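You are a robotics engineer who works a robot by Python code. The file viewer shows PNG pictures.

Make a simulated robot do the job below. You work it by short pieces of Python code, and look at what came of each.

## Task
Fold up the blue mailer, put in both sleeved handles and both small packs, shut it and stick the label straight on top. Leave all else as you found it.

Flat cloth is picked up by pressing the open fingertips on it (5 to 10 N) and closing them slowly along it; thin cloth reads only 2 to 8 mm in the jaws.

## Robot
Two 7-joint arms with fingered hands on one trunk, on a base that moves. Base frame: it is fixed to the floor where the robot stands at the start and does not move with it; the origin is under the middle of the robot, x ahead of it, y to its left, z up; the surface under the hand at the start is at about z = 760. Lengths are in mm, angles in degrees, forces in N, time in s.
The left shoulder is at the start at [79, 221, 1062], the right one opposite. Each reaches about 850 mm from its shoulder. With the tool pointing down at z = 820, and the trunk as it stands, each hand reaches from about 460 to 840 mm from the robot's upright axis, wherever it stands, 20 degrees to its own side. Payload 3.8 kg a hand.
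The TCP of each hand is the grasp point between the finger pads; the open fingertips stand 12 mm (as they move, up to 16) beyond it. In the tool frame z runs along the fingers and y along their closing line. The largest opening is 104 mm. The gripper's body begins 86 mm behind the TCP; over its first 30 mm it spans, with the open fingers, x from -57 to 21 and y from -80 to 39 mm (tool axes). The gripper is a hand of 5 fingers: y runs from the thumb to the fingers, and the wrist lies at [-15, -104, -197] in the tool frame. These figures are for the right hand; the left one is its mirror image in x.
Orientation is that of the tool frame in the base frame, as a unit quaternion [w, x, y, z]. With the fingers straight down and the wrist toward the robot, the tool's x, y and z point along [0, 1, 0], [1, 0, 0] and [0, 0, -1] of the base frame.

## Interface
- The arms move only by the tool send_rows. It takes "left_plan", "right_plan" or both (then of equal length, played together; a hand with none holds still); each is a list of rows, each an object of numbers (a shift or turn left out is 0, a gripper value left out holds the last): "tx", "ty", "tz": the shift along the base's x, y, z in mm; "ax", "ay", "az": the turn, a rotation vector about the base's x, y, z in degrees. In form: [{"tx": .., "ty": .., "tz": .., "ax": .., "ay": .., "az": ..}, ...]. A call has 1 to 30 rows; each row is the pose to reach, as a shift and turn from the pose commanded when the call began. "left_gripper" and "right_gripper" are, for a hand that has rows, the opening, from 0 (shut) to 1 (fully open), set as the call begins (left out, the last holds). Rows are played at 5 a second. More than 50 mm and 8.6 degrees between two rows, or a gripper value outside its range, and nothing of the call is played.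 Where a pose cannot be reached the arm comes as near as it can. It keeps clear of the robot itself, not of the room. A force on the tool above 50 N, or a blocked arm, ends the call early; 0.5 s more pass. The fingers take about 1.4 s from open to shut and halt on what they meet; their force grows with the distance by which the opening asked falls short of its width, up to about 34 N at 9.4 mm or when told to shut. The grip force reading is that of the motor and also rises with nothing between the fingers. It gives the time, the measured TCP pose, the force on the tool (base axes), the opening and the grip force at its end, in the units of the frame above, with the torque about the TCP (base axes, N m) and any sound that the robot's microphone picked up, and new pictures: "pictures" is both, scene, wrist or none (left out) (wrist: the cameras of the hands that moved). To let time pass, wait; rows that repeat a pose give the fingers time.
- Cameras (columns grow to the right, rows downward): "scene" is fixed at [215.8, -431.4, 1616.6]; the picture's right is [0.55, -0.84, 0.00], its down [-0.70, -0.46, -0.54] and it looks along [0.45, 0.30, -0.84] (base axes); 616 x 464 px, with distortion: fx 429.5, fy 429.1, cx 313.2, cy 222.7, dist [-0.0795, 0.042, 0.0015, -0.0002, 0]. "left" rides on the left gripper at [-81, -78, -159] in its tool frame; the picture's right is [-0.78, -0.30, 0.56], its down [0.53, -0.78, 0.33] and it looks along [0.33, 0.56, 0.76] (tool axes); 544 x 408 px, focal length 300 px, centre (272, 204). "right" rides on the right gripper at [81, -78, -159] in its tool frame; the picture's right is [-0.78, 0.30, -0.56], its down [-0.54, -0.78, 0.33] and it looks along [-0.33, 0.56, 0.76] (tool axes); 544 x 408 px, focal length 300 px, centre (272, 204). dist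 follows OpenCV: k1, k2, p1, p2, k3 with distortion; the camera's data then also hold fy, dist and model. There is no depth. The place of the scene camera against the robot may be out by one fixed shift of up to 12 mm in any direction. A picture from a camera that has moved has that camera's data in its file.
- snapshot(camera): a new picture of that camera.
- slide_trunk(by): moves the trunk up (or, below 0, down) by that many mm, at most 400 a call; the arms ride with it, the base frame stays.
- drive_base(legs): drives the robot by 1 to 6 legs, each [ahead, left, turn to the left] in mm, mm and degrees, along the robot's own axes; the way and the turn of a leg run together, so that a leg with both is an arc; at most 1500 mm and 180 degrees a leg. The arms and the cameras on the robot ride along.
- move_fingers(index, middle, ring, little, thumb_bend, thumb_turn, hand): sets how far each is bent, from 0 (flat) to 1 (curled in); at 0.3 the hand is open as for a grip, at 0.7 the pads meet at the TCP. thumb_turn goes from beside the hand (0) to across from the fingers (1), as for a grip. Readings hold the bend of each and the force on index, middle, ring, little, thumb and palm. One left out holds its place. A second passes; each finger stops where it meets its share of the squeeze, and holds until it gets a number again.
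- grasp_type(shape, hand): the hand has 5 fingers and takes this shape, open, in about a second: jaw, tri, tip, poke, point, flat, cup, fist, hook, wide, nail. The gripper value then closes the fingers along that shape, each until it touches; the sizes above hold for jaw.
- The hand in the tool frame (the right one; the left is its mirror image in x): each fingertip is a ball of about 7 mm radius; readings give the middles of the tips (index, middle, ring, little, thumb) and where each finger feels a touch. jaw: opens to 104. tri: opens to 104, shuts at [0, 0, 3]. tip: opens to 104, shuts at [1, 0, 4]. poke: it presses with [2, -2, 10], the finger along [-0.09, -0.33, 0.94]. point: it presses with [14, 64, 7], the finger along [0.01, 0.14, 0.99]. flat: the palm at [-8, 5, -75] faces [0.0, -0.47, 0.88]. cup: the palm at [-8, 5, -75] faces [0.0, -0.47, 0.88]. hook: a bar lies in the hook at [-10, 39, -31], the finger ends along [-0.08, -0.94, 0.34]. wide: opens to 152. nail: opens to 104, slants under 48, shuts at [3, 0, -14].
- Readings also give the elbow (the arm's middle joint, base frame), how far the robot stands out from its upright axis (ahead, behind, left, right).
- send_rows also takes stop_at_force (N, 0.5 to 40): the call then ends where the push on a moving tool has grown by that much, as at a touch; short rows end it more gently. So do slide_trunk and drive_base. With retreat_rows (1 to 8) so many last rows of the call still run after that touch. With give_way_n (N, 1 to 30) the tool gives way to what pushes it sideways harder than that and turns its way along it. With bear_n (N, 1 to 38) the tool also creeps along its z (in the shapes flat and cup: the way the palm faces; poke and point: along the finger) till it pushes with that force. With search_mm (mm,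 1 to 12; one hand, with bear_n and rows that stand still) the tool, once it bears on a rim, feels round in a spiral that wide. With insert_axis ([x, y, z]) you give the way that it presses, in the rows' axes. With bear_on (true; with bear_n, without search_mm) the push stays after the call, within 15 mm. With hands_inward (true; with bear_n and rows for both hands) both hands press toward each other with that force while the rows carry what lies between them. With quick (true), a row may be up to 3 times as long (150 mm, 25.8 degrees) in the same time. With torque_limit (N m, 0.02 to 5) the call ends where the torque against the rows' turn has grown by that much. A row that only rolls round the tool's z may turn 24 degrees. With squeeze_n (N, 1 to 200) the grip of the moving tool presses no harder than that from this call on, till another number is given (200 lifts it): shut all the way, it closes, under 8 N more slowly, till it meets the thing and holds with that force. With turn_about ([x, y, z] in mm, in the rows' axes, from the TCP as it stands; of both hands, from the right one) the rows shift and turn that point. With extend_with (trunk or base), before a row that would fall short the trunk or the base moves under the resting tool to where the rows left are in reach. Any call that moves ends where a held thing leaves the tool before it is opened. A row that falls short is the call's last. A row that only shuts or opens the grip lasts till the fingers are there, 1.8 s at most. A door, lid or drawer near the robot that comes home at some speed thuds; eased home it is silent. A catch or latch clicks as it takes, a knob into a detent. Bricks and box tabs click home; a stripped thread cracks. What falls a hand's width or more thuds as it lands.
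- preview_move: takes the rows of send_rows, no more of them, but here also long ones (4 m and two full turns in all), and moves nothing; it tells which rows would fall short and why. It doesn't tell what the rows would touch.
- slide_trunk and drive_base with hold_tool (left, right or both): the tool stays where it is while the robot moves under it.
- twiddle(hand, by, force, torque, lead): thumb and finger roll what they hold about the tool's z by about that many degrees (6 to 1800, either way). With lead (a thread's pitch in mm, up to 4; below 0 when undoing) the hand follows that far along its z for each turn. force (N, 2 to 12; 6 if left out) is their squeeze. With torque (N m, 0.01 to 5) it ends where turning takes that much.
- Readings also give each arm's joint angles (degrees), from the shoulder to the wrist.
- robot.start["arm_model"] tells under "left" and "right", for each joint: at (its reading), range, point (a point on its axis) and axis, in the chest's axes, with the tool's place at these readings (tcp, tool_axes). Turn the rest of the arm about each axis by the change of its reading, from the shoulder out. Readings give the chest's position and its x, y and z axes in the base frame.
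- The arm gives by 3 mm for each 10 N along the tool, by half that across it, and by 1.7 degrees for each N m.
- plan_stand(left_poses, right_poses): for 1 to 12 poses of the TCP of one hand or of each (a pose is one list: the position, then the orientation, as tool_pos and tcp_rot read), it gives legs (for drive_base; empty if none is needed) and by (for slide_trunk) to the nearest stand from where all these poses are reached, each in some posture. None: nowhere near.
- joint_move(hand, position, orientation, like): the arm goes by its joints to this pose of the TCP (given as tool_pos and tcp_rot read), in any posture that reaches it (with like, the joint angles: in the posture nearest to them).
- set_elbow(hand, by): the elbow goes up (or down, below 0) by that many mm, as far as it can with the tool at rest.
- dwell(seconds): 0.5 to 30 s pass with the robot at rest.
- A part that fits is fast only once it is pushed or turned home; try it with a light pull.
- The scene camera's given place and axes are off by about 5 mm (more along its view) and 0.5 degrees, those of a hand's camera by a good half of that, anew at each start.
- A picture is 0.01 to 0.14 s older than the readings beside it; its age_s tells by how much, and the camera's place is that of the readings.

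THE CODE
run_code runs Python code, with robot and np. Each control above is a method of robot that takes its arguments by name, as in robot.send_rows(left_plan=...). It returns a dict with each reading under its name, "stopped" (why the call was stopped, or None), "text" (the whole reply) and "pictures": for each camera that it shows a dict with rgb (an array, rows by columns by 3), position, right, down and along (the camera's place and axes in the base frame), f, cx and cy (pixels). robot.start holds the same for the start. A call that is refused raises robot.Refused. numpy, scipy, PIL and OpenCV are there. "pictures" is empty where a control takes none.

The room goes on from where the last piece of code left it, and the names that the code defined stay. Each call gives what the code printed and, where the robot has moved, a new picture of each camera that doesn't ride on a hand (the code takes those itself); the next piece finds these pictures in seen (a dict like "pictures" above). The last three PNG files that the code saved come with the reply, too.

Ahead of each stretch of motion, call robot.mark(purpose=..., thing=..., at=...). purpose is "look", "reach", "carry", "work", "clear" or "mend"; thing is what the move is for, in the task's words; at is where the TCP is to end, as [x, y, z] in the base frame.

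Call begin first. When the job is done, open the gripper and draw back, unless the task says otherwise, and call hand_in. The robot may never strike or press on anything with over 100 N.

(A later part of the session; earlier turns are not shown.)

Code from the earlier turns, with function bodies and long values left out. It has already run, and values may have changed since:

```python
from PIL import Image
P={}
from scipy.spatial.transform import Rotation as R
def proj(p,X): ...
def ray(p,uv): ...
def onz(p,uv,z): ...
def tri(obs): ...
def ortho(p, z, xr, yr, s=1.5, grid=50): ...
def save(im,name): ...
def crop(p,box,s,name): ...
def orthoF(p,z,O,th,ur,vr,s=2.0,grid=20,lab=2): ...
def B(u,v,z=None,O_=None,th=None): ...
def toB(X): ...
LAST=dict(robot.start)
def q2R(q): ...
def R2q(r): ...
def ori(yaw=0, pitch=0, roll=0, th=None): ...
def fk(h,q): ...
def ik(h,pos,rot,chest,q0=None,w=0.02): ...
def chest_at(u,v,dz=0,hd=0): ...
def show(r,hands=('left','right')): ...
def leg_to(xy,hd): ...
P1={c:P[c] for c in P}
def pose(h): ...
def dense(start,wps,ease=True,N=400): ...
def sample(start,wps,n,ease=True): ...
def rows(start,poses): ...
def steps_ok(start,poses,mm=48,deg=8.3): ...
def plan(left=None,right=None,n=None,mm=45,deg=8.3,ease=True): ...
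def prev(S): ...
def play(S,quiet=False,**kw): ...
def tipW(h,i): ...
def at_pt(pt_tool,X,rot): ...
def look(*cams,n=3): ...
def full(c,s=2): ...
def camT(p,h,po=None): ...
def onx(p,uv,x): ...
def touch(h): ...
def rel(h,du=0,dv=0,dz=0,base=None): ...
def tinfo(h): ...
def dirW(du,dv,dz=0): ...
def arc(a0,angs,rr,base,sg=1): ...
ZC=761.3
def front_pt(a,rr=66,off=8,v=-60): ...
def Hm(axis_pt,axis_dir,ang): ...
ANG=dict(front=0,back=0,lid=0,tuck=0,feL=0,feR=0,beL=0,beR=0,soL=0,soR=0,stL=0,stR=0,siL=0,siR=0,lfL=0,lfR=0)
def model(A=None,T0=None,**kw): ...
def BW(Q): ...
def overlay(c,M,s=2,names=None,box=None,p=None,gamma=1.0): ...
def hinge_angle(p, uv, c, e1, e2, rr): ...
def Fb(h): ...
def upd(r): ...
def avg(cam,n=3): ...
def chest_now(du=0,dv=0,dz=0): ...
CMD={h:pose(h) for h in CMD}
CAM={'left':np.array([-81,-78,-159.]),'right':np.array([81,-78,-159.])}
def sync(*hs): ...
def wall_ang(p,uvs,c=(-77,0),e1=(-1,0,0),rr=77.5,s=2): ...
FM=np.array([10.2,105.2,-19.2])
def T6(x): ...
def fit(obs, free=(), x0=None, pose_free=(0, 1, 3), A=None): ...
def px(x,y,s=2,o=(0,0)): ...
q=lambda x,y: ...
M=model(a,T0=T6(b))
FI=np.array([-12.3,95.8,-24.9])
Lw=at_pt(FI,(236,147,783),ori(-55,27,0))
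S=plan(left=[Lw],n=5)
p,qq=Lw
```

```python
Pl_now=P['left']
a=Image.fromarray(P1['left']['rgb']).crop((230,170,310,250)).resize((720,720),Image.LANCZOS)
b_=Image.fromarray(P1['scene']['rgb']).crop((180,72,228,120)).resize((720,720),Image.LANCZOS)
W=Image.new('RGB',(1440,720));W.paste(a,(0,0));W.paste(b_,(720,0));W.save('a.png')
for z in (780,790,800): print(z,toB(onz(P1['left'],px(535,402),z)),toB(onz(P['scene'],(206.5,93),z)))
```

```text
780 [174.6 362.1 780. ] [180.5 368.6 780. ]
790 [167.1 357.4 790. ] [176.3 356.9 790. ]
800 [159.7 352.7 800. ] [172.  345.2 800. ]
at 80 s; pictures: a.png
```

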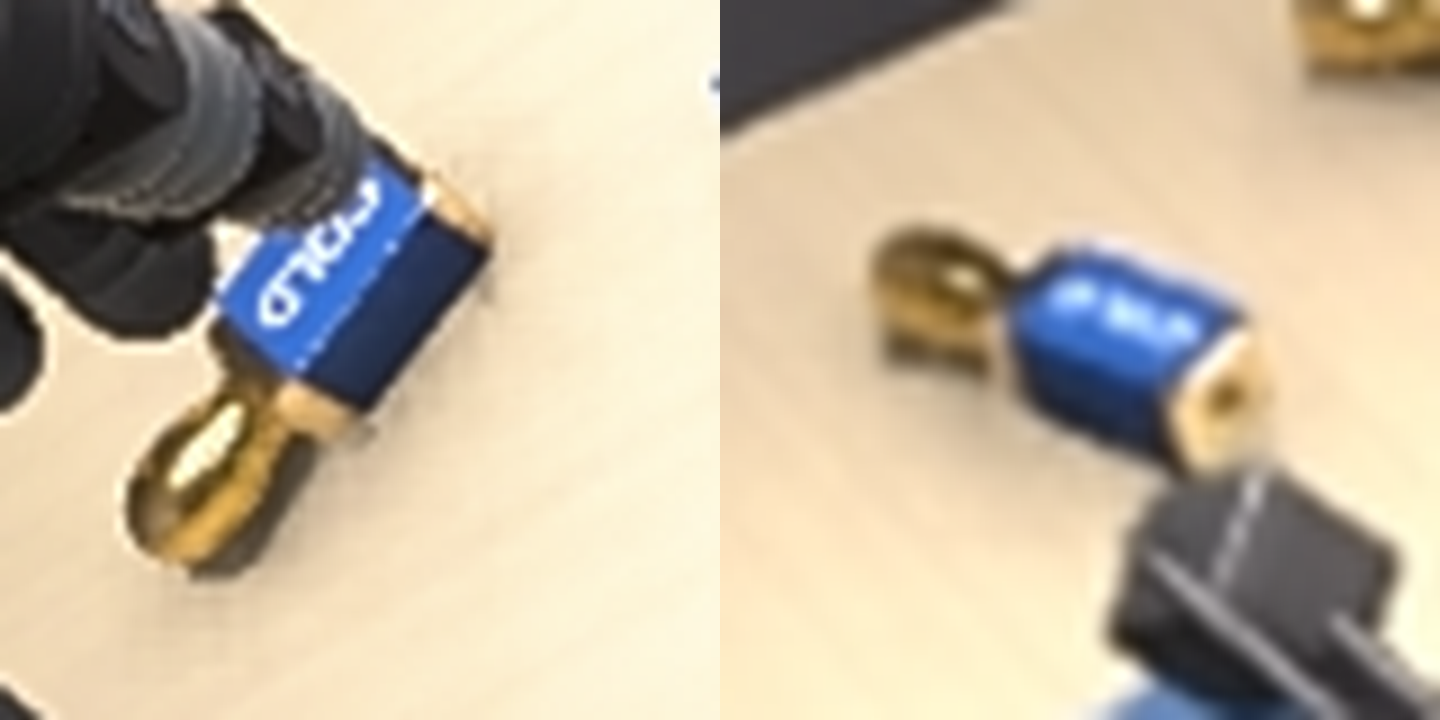

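```python
sc=P['scene'];rc=P['right'];lc=P['left']; q=lambda x,y:px(x,y,4,(110,70))
obs=[(sc,'siR',1,q(591,991)),(sc,'siR',10,q(803,818)),(sc,'siL',10,q(295,222)),(sc,'lfR',5,q(967,462)),(sc,'lfL',5,q(616,126)),(sc,'lid',0,q(742,513)),
     (rc,'lfL',5,px(463,20)),(rc,'beL',3,px(350,68)),(rc,'lid',3,px(475,150)),(lc,'lfL',5,px(272,175)),(lc,'beL',3,px(615,124)),(lc,'siL',10,px(947,572))]
b,a=fit(obs,free=('back',),pose_free=(0,1,2,3,4,5),A=dict(ANG,back=-3))
M=model(a,T0=T6(b)); print(M['lfL'][3:6],M['siL'][10],LAST['left_fingertips'])
zf=M['lfL'][4:6,2].mean()
Lw=at_pt(FM,(260,152,min(796,zf-23)),ori(-55,24,0)); print(zf,[toB(Lw[0]+Lw[1].apply(t)) for t in LAST['left_fingertips']],'wrist',toB(Lw[0]+Lw[1].apply([15,-104,-197])),'cam',toB(Lw[0]+Lw[1].apply(CAM['left'])))
```

```text
pose [ -3.3   1.   11.2   0.5 -14.8  -0. ] {'back': np.float64(-1.7)} res [[0.1, 0.4], [-0.6, -0.5], [0.1, -0.2], [-0.3, -0.4], [-0.2, -0.1], [-2.0, 0.1], [-1.4, -1.8], [-1.2, -2.0], [0.7, 0.5], [0.2, 0.0], [1.5, 1.2], [-0.5, -1.2]]
[[179.9 163.5 817.3]
 [208.1 180.7 823.9]
 [260.7 181.2 836.1]] [ 63.1 281.5 790. ] [[-12.1, 92.7, -20.9], [10.9, 106.5, -20.5], [31.9, 97.7, -23.7], [55.5, 75.6, -36.2], [-40.5, 55.9, -47.8]]
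829.9690256355436 [array([234.8, 149.1, 792.5]), array([261. , 151.9, 797.7]), array([272.8, 171.6, 797.1]), array([277.6, 205.8, 799.5]), array([186. , 169.3, 802.1])] wrist [112.8 370.5 873.3] cam [ 56.7 283.4 849.2]
at 80 s; pictures: none, as the robot has not moved
```

```python
TTL=np.array([-0.9,-29.7,-15.])
def Rv(a): return R.from_rotvec(dirW(0,-1,0)*np.radians(a))   # lid rising
def hookL(X,a,back=0,yaw=-55,pitch=35):
    rot=Rv(a)*ori(yaw,pitch,0); d=Rv(a).apply(dirW(np.cos(np.radians(yaw)),np.sin(np.radians(yaw))))
    return (B(*X)-back*d-rot.apply(TTL),rot)
e=M['lfL']; Xh=e[4]+(e[5]-e[4])*(9/54)+np.array([0,-13,0])+11*np.array([np.sin(np.radians(13)),0,-np.cos(np.radians(13))]); print(Xh)
pre=hookL(Xh+[0,0,14],13,back=72); fin=hookL(Xh,13)
S=plan(left=[rel('left',-28,36,45),pre],mm=35); prev(S)
for p,qq in S['left']: print('mid',toB(p+qq.apply(FM)),'wrist',toB(p+qq.apply([15,-104,-197])),'cam',toB(p+qq.apply(CAM['left'])),'thumb open',toB(p+qq.apply([0,-59,2])))
print(ik('left',*fin,chest_now(),LAST['left_joint angles']),toB(fin[0]+fin[1].apply(CAM['left'])))
```

```text
[219.3 167.8 815.2]
preview 7 rows: every row is in reach
left fingertips at the last pose, as now bent (base frame): [[814.0, 136.0, 904.0], [837.0, 132.0, 916.0], [855.0, 147.0, 917.0], [871.0, 177.0, 915.0], [775.0, 172.0, 892.0]]
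mid [229.2 205.1 791.1] wrist [ 93.6 407.5 917.8] cam [ 34.2 324.9 886.4] thumb open [132.  326.8 733.8]
mid [216.5 221.  814. ] wrist [ 80.9 423.3 940.8] cam [ 21.6 340.7 909.4] thumb open [119.3 342.6 756.8]
mid [211.9 221.6 843.1] wrist [ 67.4 432.3 943.7] cam [ 10.3 348.  912.4] thumb open [121.5 339.6 769.5]
mid [208.6 214.5 872.2] wrist [ 56.9 432.9 940.4] cam [  2.4 346.8 909.6] thumb open [128.1 326.9 780.6]
mid [210.9 196.6 894.7] wrist [ 55.6 420.1 931.4] cam [  3.6 332.2 901.5] thumb open [141.4 302.5 787.6]
mid [219.3 170.6 908.4] wrist [ 63.6 396.6 918.3] cam [ 13.4 307.2 889.4] thumb open [160.  270.1 789.6]
mid [230.1 144.6 914.6] wrist [ 75.4 371.3 905.2] cam [ 26.5 280.9 877.3] thumb open [178.7 239.  788.3]
(array([ 59.2,  14.1, -10.1,  54.2,  89.2, -56.8, -83.8]), np.float64(0.0016856582220296473), np.float64(0.0014353679790512488)) [ 66.8 221.9 872.6]
at 80 s; pictures: scene
```

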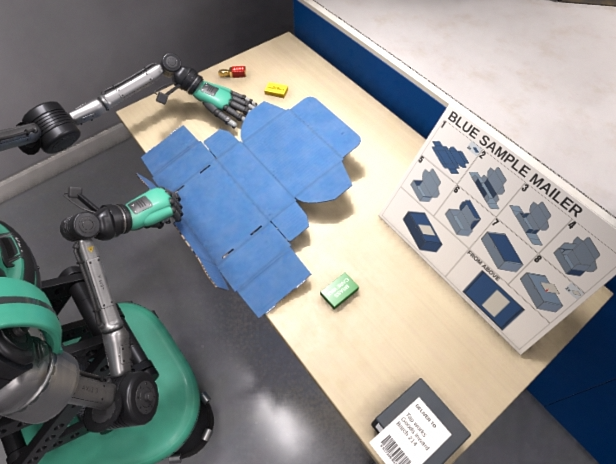

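```python
robot.mark(purpose='mend',thing='blue mailer (thumb under the lid flap)',at=fin[0].tolist())
r=play(S,quiet=True); print(r['stopped'],r['left_force']); sync('left')
r=upd(robot.grasp_type(shape='nail',hand='left')); print(r['left_fingertips'],r['left_force'])
S={'left':[hookL(Xh+[0,0,z],13,back=bk) for z,bk in ((10,68),(4,60),(-1,50),(-3,38),(-3,26),(-3,14),(-2,4),(-1,0))]}
r=play(S,left_gripper=0.43); tinfo('left')
look('left','right','scene'); save(overlay('left',M),'a.png'); save(overlay('right',M),'b.png')
```

```text
None [-0.1, -0.3, 0.3]
[[-0.2, 59.3, 2.1], [9.3, -3.8, -41.4], [25.3, -6.1, -49.3], [37.6, -7.9, -54.8], [-11.0, -52.7, 3.8]] [-1.0, -0.3, 0.0]
t 85.4 stopped None {}
  left box [235.8 141.1 823.5] F(box) [-0.3 -1.  -0.3] T [0.01, 0.0, -0.02] w 43.7 ff [0.0, 0.0, 0.0, 0.0, 0.1, 0.0] elb [-214.3  296.5  884. ]
  right box [-92.9  17.  811.5] F(box) [-2.8 -1.   6.3] T [0.05, 0.04, -0.05] w 0.0 ff [25.1, 0.1, 0.0, 0.0, 25.3, 0.1] elb [-358.7 -264.   778.4]
  >> left joints allow a turn about the tool's z of: [30.0, -200.0]
    left index tip [237.5 127.4 853.4] tool [ -0.8  29.7 -14.2] touch None
    left thumb tip [217.3 167.2 814. ] tool [ -1.7 -29.8 -14.9] touch None
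at 85 s; pictures: scene, a.png, b.png
```

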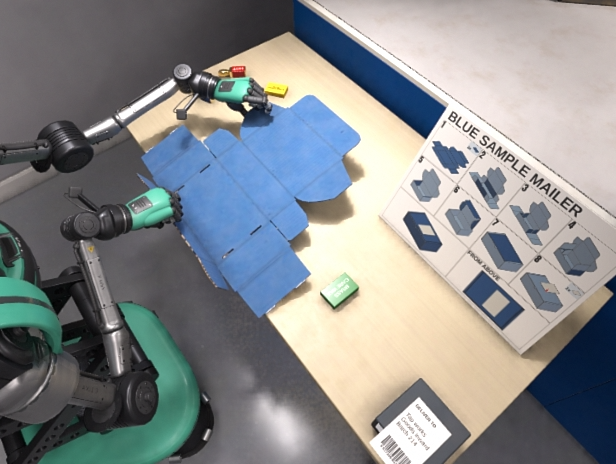

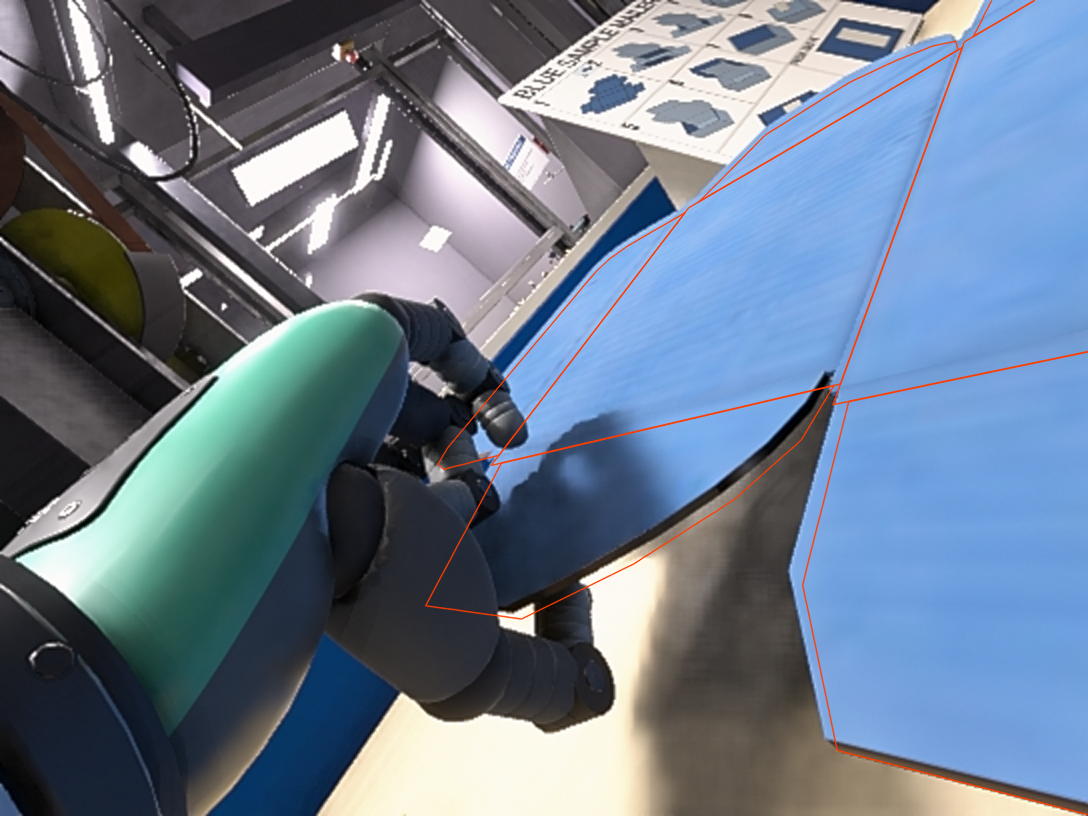

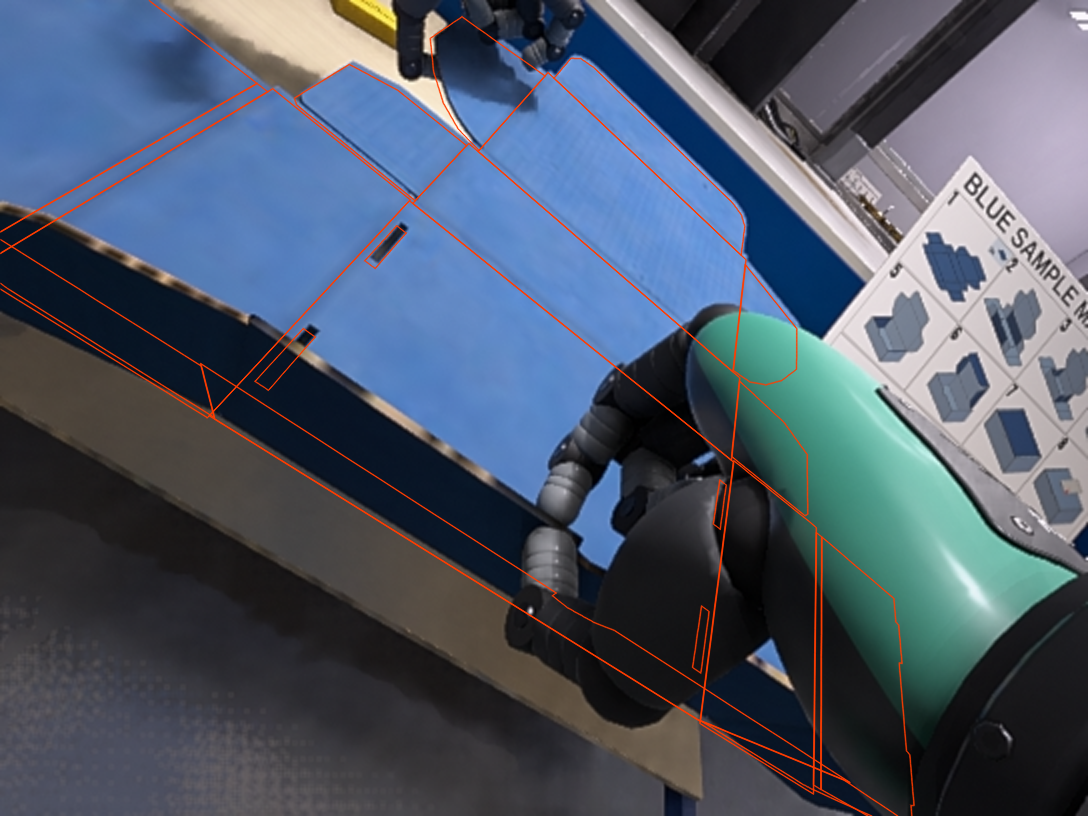

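```python
Xh2=np.array([226,162,785.])
S=plan(left=[hookL(Xh+[1,-4,-1],13),hookL(Xh2,7)],n=6)
Sr=plan(right=[rel('right',-3,0,9.5)],n=4)['right']; S['right']=Sr+[Sr[-1]]*2
robot.mark(purpose='work',thing='blue mailer (rest the lid on the thumb)',at=S['left'][-1][0].tolist())
r=play(S); tinfo('left')
look('left','right','scene'); T0=Hm((-55,0,0),(0,-1,0),5.5); M=model(T0=T0,back=2); save(overlay('left',M),'a.png'); save(overlay('right',M),'b.png')
```

```text
t 87.0 stopped None {}
  left box [244.  135.1 791.4] F(box) [ 0.3  0.2 -0.2] T [-0.01, 0.01, -0.02] w 44.6 ff [0.0, 0.0, 0.0, 0.0, 0.8, 0.0] elb [-194.8  286.4  897.3]
  right box [-94.1  17.2 817.1] F(box) [-0.1 -0.6 -0.1] T [0.04, -0.02, -0.09] w 0.0 ff [22.6, 0.0, 0.0, 0.1, 22.6, 0.0] elb [-357.9 -263.8  780.6]
  >> left joints allow a turn about the tool's z of: [10.0, -170.0]
  >> right joints allow a turn about the tool's z of: [50.0, -280.0]
    left index tip [248.7 121.4 821. ] tool [ -0.8  29.7 -14.2] touch None
    left thumb tip [224.7 161.2 783.8] tool [ -1.7 -29.8 -14.9] touch (array([224.4, 161.3, 792.1]), 'rel', array([-0.3,  0.1,  8.2]))
at 87 s; pictures: scene, a.png, b.png
```

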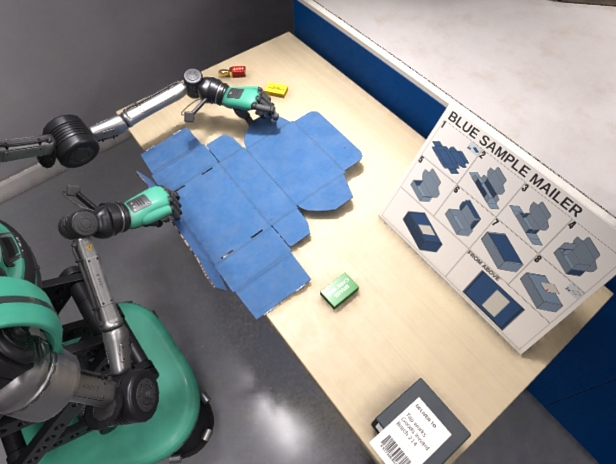

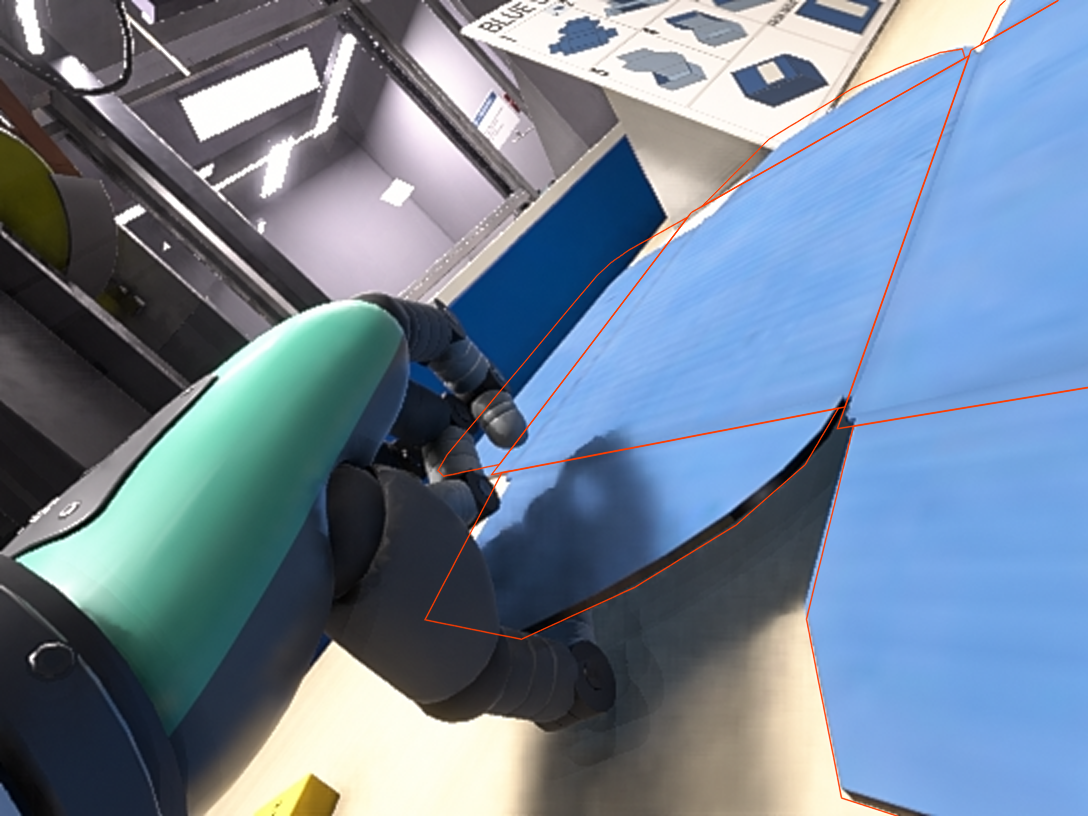

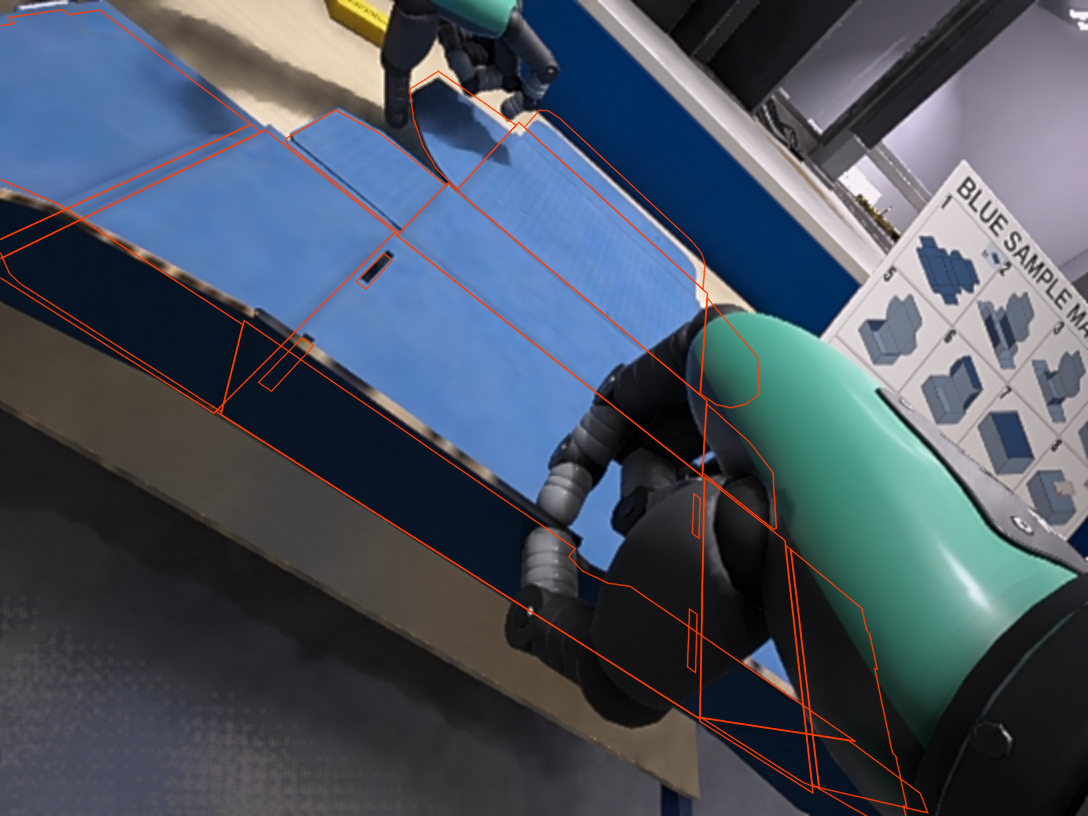

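```python
rotH=ori(72,0,0); MID=np.array([1,0,-14.3])
Rw=at_pt(MID,(0,-5,779),rotH)
S=plan(right=[rel('right',-8,0,38),at_pt(MID,(-40,5,862),ori(35,10,0)),at_pt(MID,(-5,-3,830),ori(65,2,0)),Rw],mm=35)
S['right']=[CMD['right']]*2+S['right']
r=prev(S)
if 'every row' in r['text']:
    robot.mark(purpose='reach',thing='blue mailer (hold its floor down)',at=Rw[0].tolist())
    r=play(S,right_gripper=0.43,squeeze_n=200); sync('right'); tinfo('left')
    robot.mark(purpose='work',thing='blue mailer (hold its floor down)',at=rel('right',0,0,-9)[0].tolist())
    r=play({'right':[rel('right',0,0,-4),rel('right',0,0,-7),rel('right',0,0,-8),rel('right',0,0,-8)]},bear_n=22,bear_on=True); tinfo('left'); tinfo('right')
    look('left','right','scene'); M=model(back=11); save(overlay('left',M),'a.png'); save(overlay('right',M),'b.png'); save(overlay('scene',M,s=4,box=(110,70,380,330)),'c.png')
```

```text
preview 14 rows: every row is in reach
right fingertips at the last pose, as now bent (base frame): [[566.0, 70.0, 781.0], [575.0, 59.0, 823.0], [587.0, 48.0, 830.0], [596.0, 40.0, 835.0], [560.0, 57.0, 779.0]]
t 92.1 stopped None {}
  left box [243.9 135.3 791.3] F(box) [-0.4  1.2  0.8] T [-0.03, 0.0, 0.03] w 45.3 ff [0.0, 0.0, 0.0, 0.0, 0.5, 0.1] elb [-194.8  286.4  897.3]
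  right box [ -1.1  -6.6 765.2] F(box) [ 0.5 -0.8  0.1] T [-0.04, 0.03, 0.01] w 43.9 ff [0.0, 0.1, 0.1, 0.0, 0.1, 0.0] elb [-258.7 -291.4  826.8]
  >> right joints allow a turn about the tool's z of: [120.0, -160.0]
    left index tip [248.7 121.4 820.8] tool [ -0.8  29.7 -14.2] touch None
    left thumb tip [224.1 162.3 783.1] tool [ -1.6 -31.1 -14.9] touch (array([224.9, 161.4, 790. ]), 'rel', array([ 0.8, -0.9,  7. ]))
t 93.4 stopped None {}
  left box [241.9 134.3 792.2] F(box) [ 0.1  0.3 -1.3] T [-0.01, 0.01, -0.04] w 45.2 ff [0.1, 0.1, 0.0, 0.0, 1.3, 0.1] elb [-195.5  284.2  900.9]
  right box [ -0.2  -4.6 756.7] F(box) [-0.3 -3.6 22.7] T [-0.19, 0.16, -0.08] w 44.9 ff [4.9, 0.1, 0.0, 0.0, 18.3, 0.1] elb [-261.1 -290.4  827. ]
  >> right joints allow a turn about the tool's z of: [120.0, -160.0]
    left index tip [246.6 120.6 821.8] tool [ -0.8  29.7 -14.2] touch None
    left thumb tip [222.2 161.4 783.8] tool [ -1.6 -31.1 -14.9] touch (array([221.5, 159.7, 791.3]), 'rel', array([-0.7, -1.7,  7.5]))
    right index tip [  8.2  24.4 772.2] tool [  1.1  30.1 -15.5] touch (array([  3. ,  21.7, 763.7]), 'rel', array([-5.2, -2.7, -8.5]))
    right thumb tip [-10.4 -32.9 771.8] tool [  0.8 -30.1 -15.1] touch (array([ -5.2, -27.8, 763.3]), 'rel', array([ 5.2,  5. , -8.5]))
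at 93 s; pictures: scene, a.png, b.png, c.png
```

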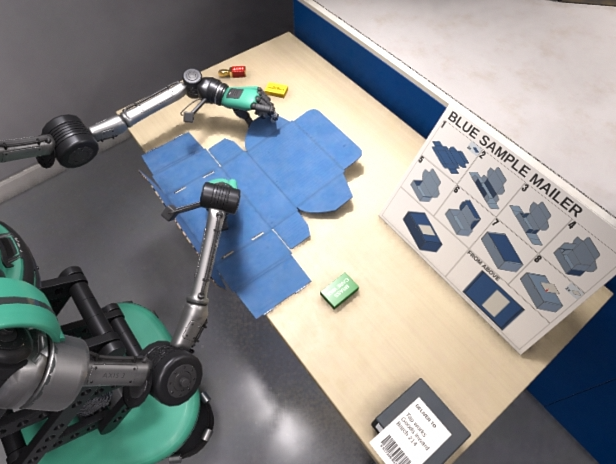

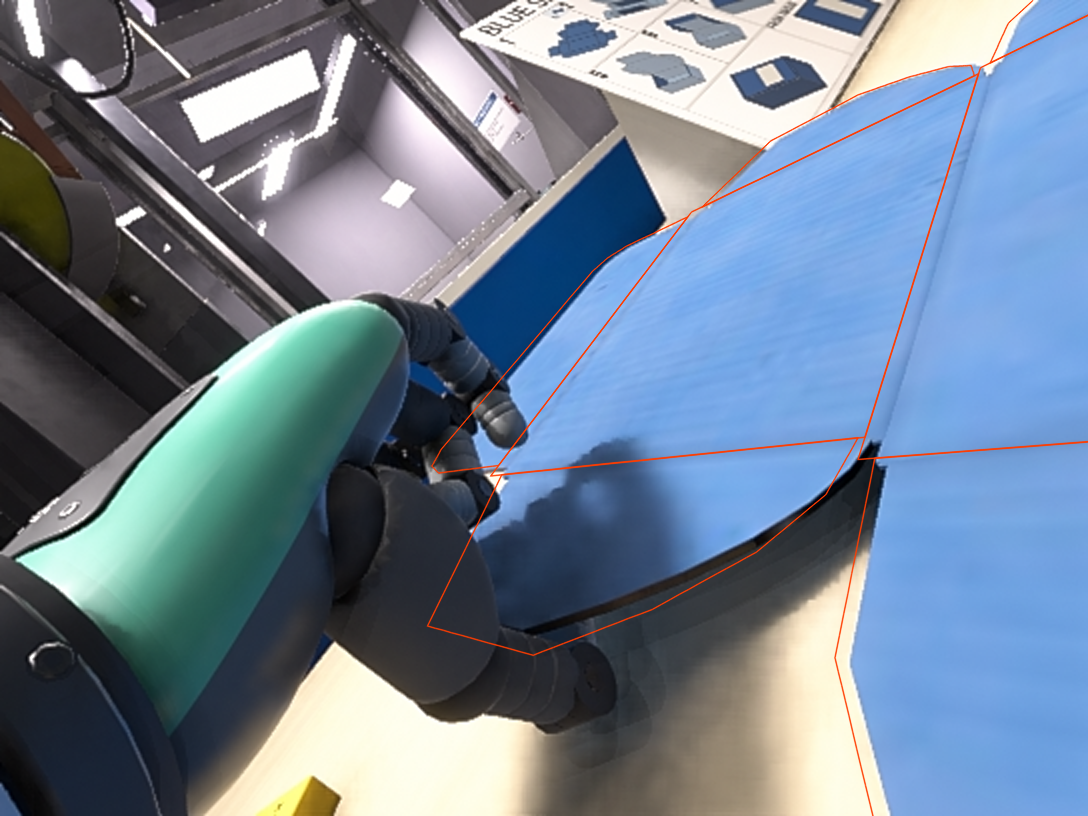

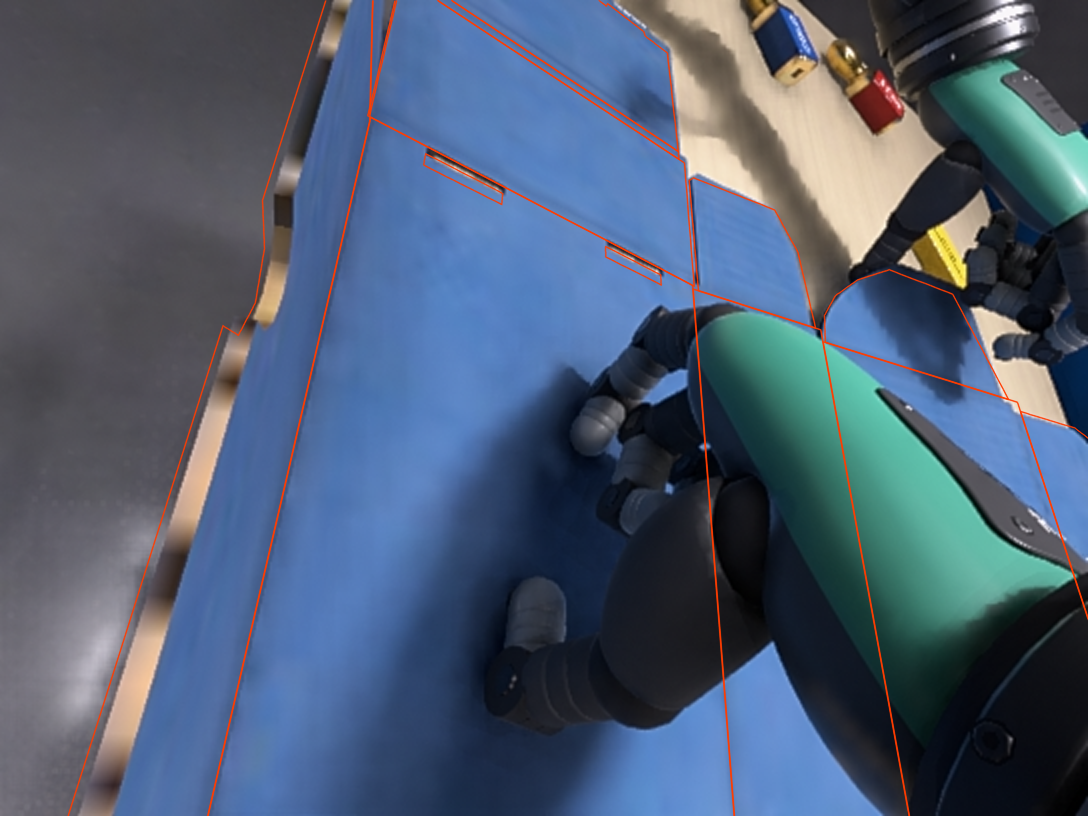

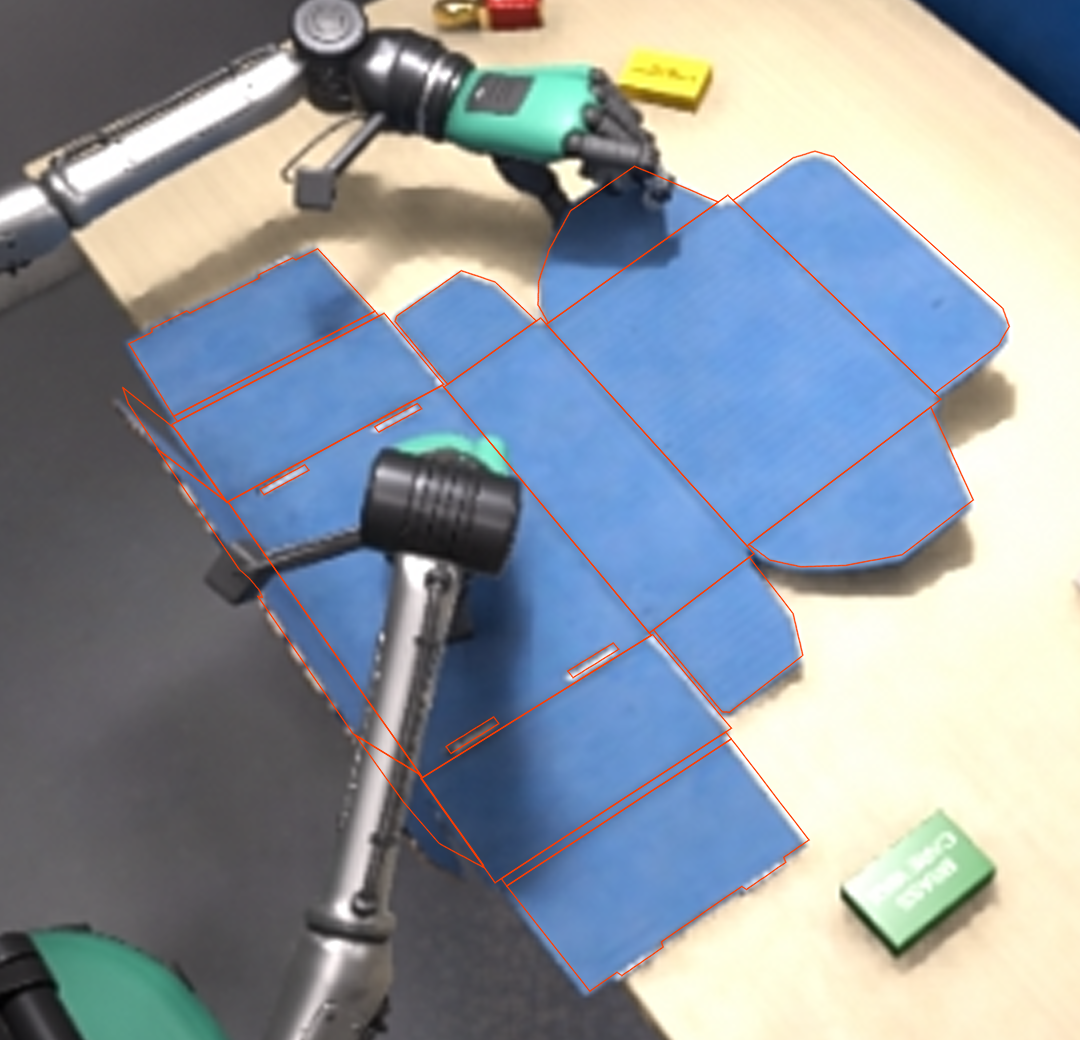

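```python
def back_pt(a,rr,off,v):
    a=np.radians(a); return np.array([77+rr*np.cos(a)+off*np.sin(a),v,ZC+rr*np.sin(a)-off*np.cos(a)])
sync('left')
def hook_arc(t): 
    f=(t-11)/79
    return hookL(back_pt(t,148,7,161),7+(t-11)*0.8,yaw=-55-27*f**1.3,pitch=35+5*f)
ths=[13,18,24,31,39,47,55,63,71,78,84,88,90]
S={'left':[hook_arc(t) for t in ths]}
print(steps_ok(CMD['left'],S['left'])); r=prev(S)
for t,(p,qq) in zip(ths,S['left']):
    n=np.array([-np.sin(np.radians(t)),0,np.cos(np.radians(t))]); d=lambda x:(toB(p+qq.apply(x))-[77,0,ZC])@n
    print(t,'cam',toB(p+qq.apply(CAM['left'])),'wrist',toB(p+qq.apply([15,-104,-197])),'idx',round(d([-0.8,29.7,-14.2]),1),'mid knuckle',round(d([9,15,-35]),1),'little',round(d([42,15,-42]),1))
```

```text
True
preview 13 rows: every row is in reach
left fingertips at the last pose, as now bent (base frame): [[660.0, 164.0, 928.0], [673.0, 210.0, 933.0], [678.0, 219.0, 948.0], [679.0, 226.0, 960.0], [707.0, 197.0, 909.0]]
13 cam [ 75.3 215.8 856.5] wrist [126.5 306.  880.5] idx 24.3 mid knuckle 33.2 little 37.0
18 cam [ 68.7 218.4 858.1] wrist [119.6 307.8 885.7] idx 24.1 mid knuckle 33.0 little 36.3
24 cam [ 60.9 222.3 859.5] wrist [111.4 310.3 891.7] idx 23.9 mid knuckle 32.6 little 35.3
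31 cam [ 51.8 227.4 860.5] wrist [101.7 313.5 898.3] idx 23.7 mid knuckle 32.3 little 34.2
39 cam [ 41.3 233.7 860.8] wrist [ 90.  317.2 905.3] idx 23.7 mid knuckle 31.9 little 32.9
47 cam [ 30.9 240.4 860.2] wrist [ 77.7 320.9 911.8] idx 23.7 mid knuckle 31.5 little 31.5
55 cam [ 20.5 247.4 858.8] wrist [ 64.5 324.5 917.7] idx 23.9 mid knuckle 31.1 little 30.1
63 cam [ 10.3 254.5 856.7] wrist [ 50.3 327.7 922.8] idx 24.1 mid knuckle 30.8 little 28.8
71 cam [  0.2 261.6 853.9] wrist [ 35.1 330.6 927. ] idx 24.6 mid knuckle 30.6 little 27.4
78 cam [ -8.6 267.8 850.8] wrist [ 21.  332.7 929.9] idx 25.1 mid knuckle 30.4 little 26.2
84 cam [-16.1 273.  847.9] wrist [  8.2 334.3 931.5] idx 25.6 mid knuckle 30.2 little 25.3
88 cam [-21.1 276.5 845.7] wrist [ -0.6 335.1 932.2] idx 25.9 mid knuckle 30.2 little 24.6
90 cam [-23.6 278.2 844.6] wrist [ -5.1 335.4 932.4] idx 26.1 mid knuckle 30.1 little 24.3
at 93 s; pictures: scene
```

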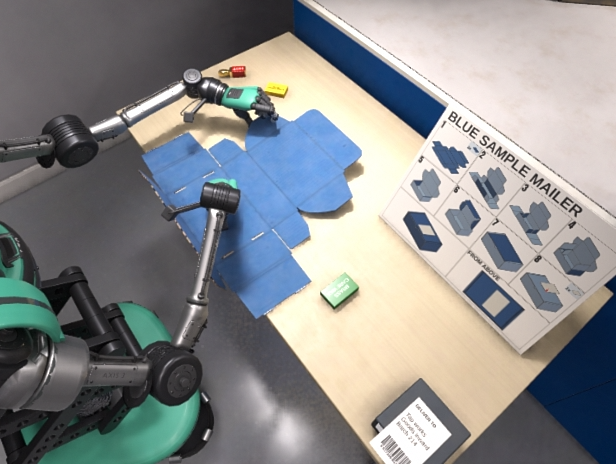

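```python
def hook_arc(t,rr=None):
    f=(t-11)/79
    rr=rr or 148+30*np.clip((t-40)/50,0,1)
    return hookL(back_pt(t,rr,7,160),7+(t-11)*0.72,yaw=-55-30*f**1.3,pitch=35+10*f)
S={'left':[hook_arc(t) for t in (13,18,24,31,39,45,47,47)]}
robot.mark(purpose='work',thing='blue mailer (fold the back wall up)',at=hook_arc(90)[0].tolist())
r=play(S); tinfo('left'); print(Fb('left'))
look('left','right','scene'); M=model(back=45); save(overlay('left',M),'a.png'); save(overlay('right',M),'b.png'); save(overlay('scene',M,s=4,box=(110,50,380,330)),'c.png')
```

```text
t 95.5 stopped None {}
  left box [194.8 131.3 882.6] F(box) [ 0.3  1.7 -2.4] T [-0.06, -0.04, -0.02] w 44.8 ff [0.0, 0.1, 0.0, 0.1, 2.6, 0.0] elb [-233.3  298.9  858.5]
  right box [  1.4  -4.3 757.1] F(box) [ 0.2 -3.4 23.1] T [-0.01, 0.04, -0.09] w 43.2 ff [10.3, 0.0, 0.1, 0.0, 12.4, 0.0] elb [-261.1 -290.4  827. ]
  >> left joints allow a turn about the tool's z of: [100.0, -100.0]
    left index tip [182.8 118.4 910.5] tool [ -0.8  29.7 -14.2] touch None
    left thumb tip [187.2 160.4 868.4] tool [ -0.7 -29.9 -14.5] touch (array([182.2, 159.3, 872.6]), 'rel', array([-5. , -1.1,  4.2]))
[ 0.3  1.7 -2.4]
at 95 s; pictures: scene, a.png, b.png, c.png
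```

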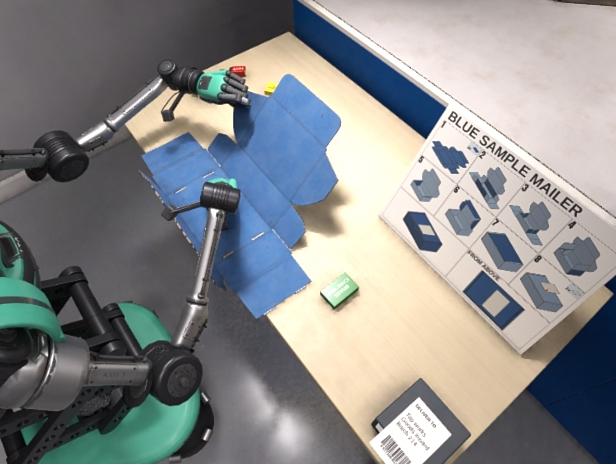

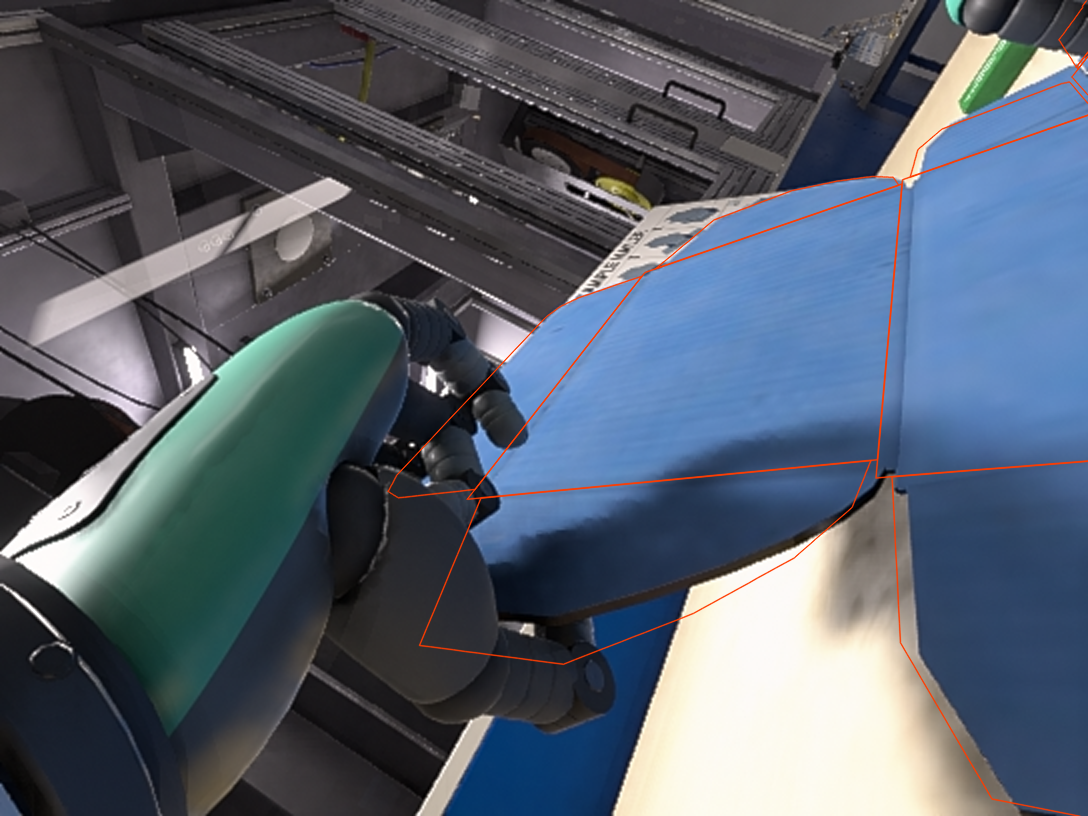

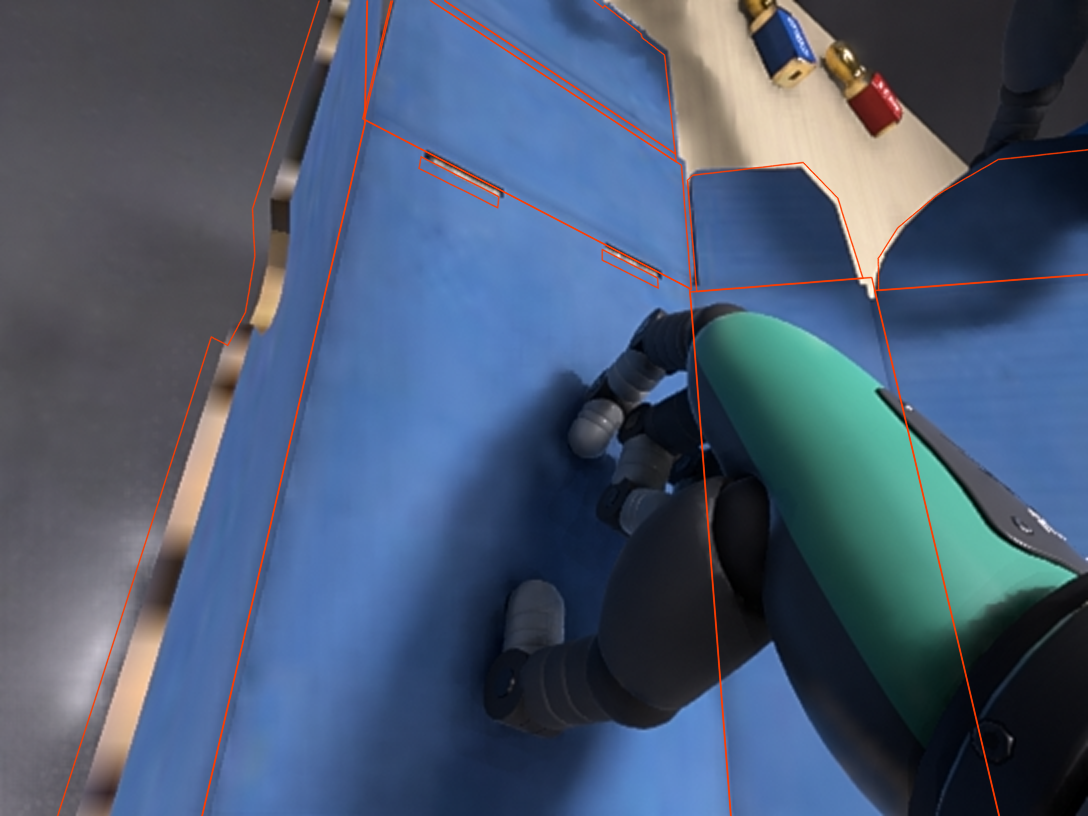

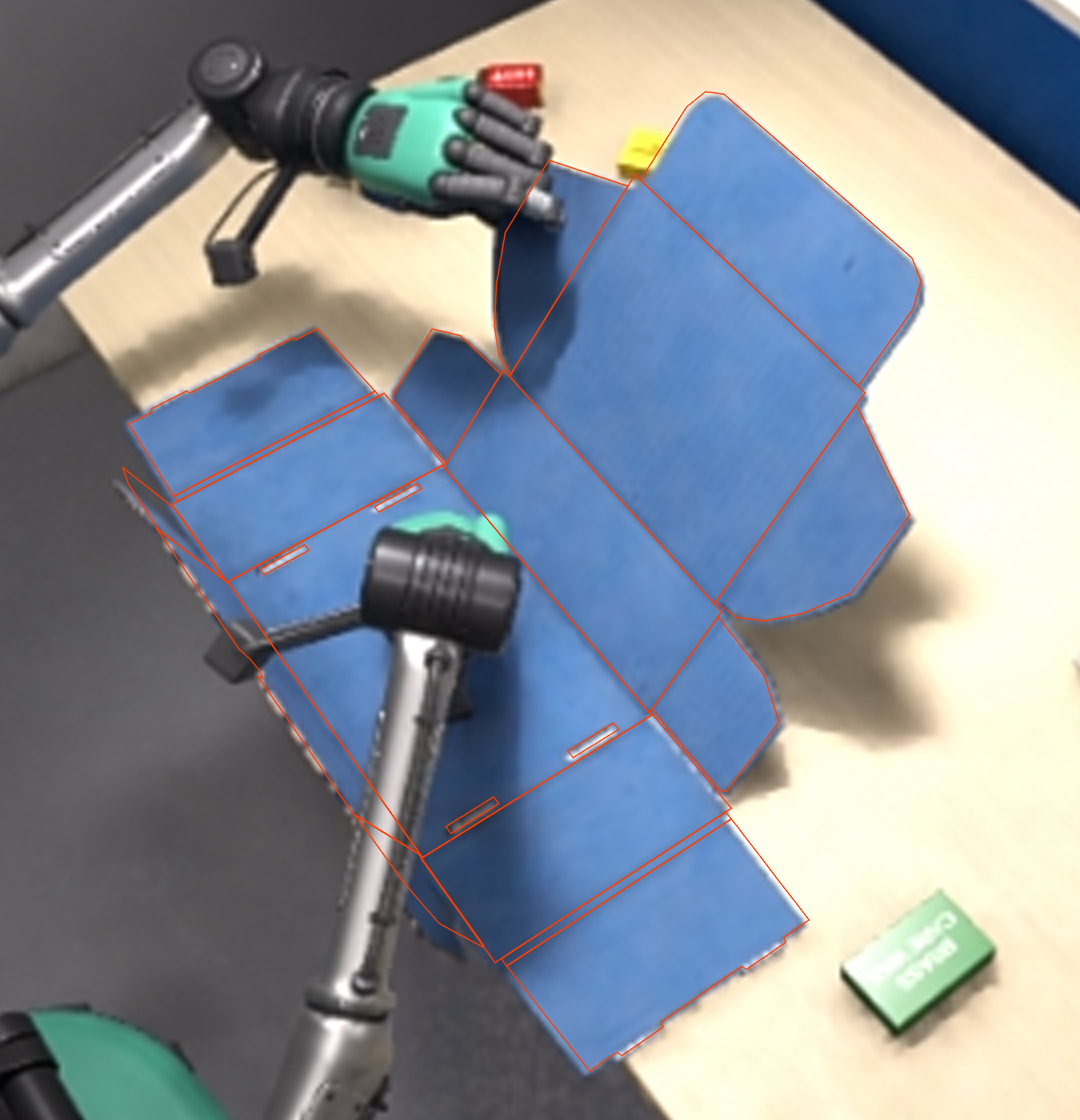

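```python
S={'left':[hook_arc(t) for t in (52,60,68,76,83,89,93,93,93)]}
r=prev(S)
r=play(S); tinfo('left'); print(Fb('left'))
look('left','scene'); M=model(back=90); save(overlay('left',M),'a.png'); save(overlay('scene',M,s=4,box=(110,50,380,330)),'b.png')
S={'left':[hook_arc(t,rr) for t,rr in ((87,178),(78,176),(68,173),(58,170),(48,167),(40,164),(34,162),(31,161),(31,161))]}
r=prev(S)
if 'every row' in r['text']:
    robot.mark(purpose='work',thing='blue mailer (ease the back wall)',at=S['left'][-1][0].tolist())
    r=play(S); tinfo('left'); print(Fb('left'))
    look('left','scene'); M=model(back=30); save(overlay('scene',M,s=4,box=(110,50,380,330)),'c.png')
```

```text
preview 9 rows: every row is in reach
left fingertips at the last pose, as now bent (base frame): [[648.0, 170.0, 959.0], [667.0, 214.0, 965.0], [673.0, 222.0, 980.0], [676.0, 227.0, 993.0], [697.0, 199.0, 939.0]]
t 98.2 stopped None {}
  left box [ 68.6 128.9 946.3] F(box) [1.5 0.3 1.7] T [-0.02, -0.03, -0.05] w 44.1 ff [0.0, 0.0, 0.1, 0.0, 1.3, 0.1] elb [-287.5  331.9  830.4]
  right box [  1.1  -4.6 756.9] F(box) [-0.1 -2.7 21.8] T [-0.01, 0.05, -0.06] w 44.4 ff [9.7, 0.0, 0.1, 0.0, 12.4, 0.0] elb [-264.7 -289.3  824.9]
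  >> left joints allow a turn about the tool's z of: [90.0, -100.0]
    left index tip [ 40.2 118.  958.8] tool [ -0.8  29.7 -14.2] touch None
    left thumb tip [ 77.5 160.2 939.3] tool [ -0.7 -29.9 -14.5] touch (array([ 70.1, 159.3, 939.7]), 'rel', array([-7.4, -0.9,  0.4]))
[ 1.4 -0.   0.5]
preview 9 rows: every row is in reach
left fingertips at the last pose, as now bent (base frame): [[828.0, 108.0, 880.0], [828.0, 157.0, 880.0], [840.0, 168.0, 888.0], [849.0, 176.0, 895.0], [832.0, 151.0, 838.0]]
Traceback (most recent call last):
  File "code58", line 10, in <module>
    r=play(S); tinfo('left'); print(Fb('left'))
  File "code8", line 42, in play
    r=upd(robot.send_rows(**{h+'_plan':rows(CMD[h],part[h]) for h in S},**kw))
          ~~~~~~~~~~~~~~~^^^^^^^^^^^^^^^^^^^^^^^^^^^^^^^^^^^^^^^^^^^^^^^^^^^^
Refused: row 3 steps farther than a row can; nothing moved
at 98 s; pictures: scene, a.png, b.png
```

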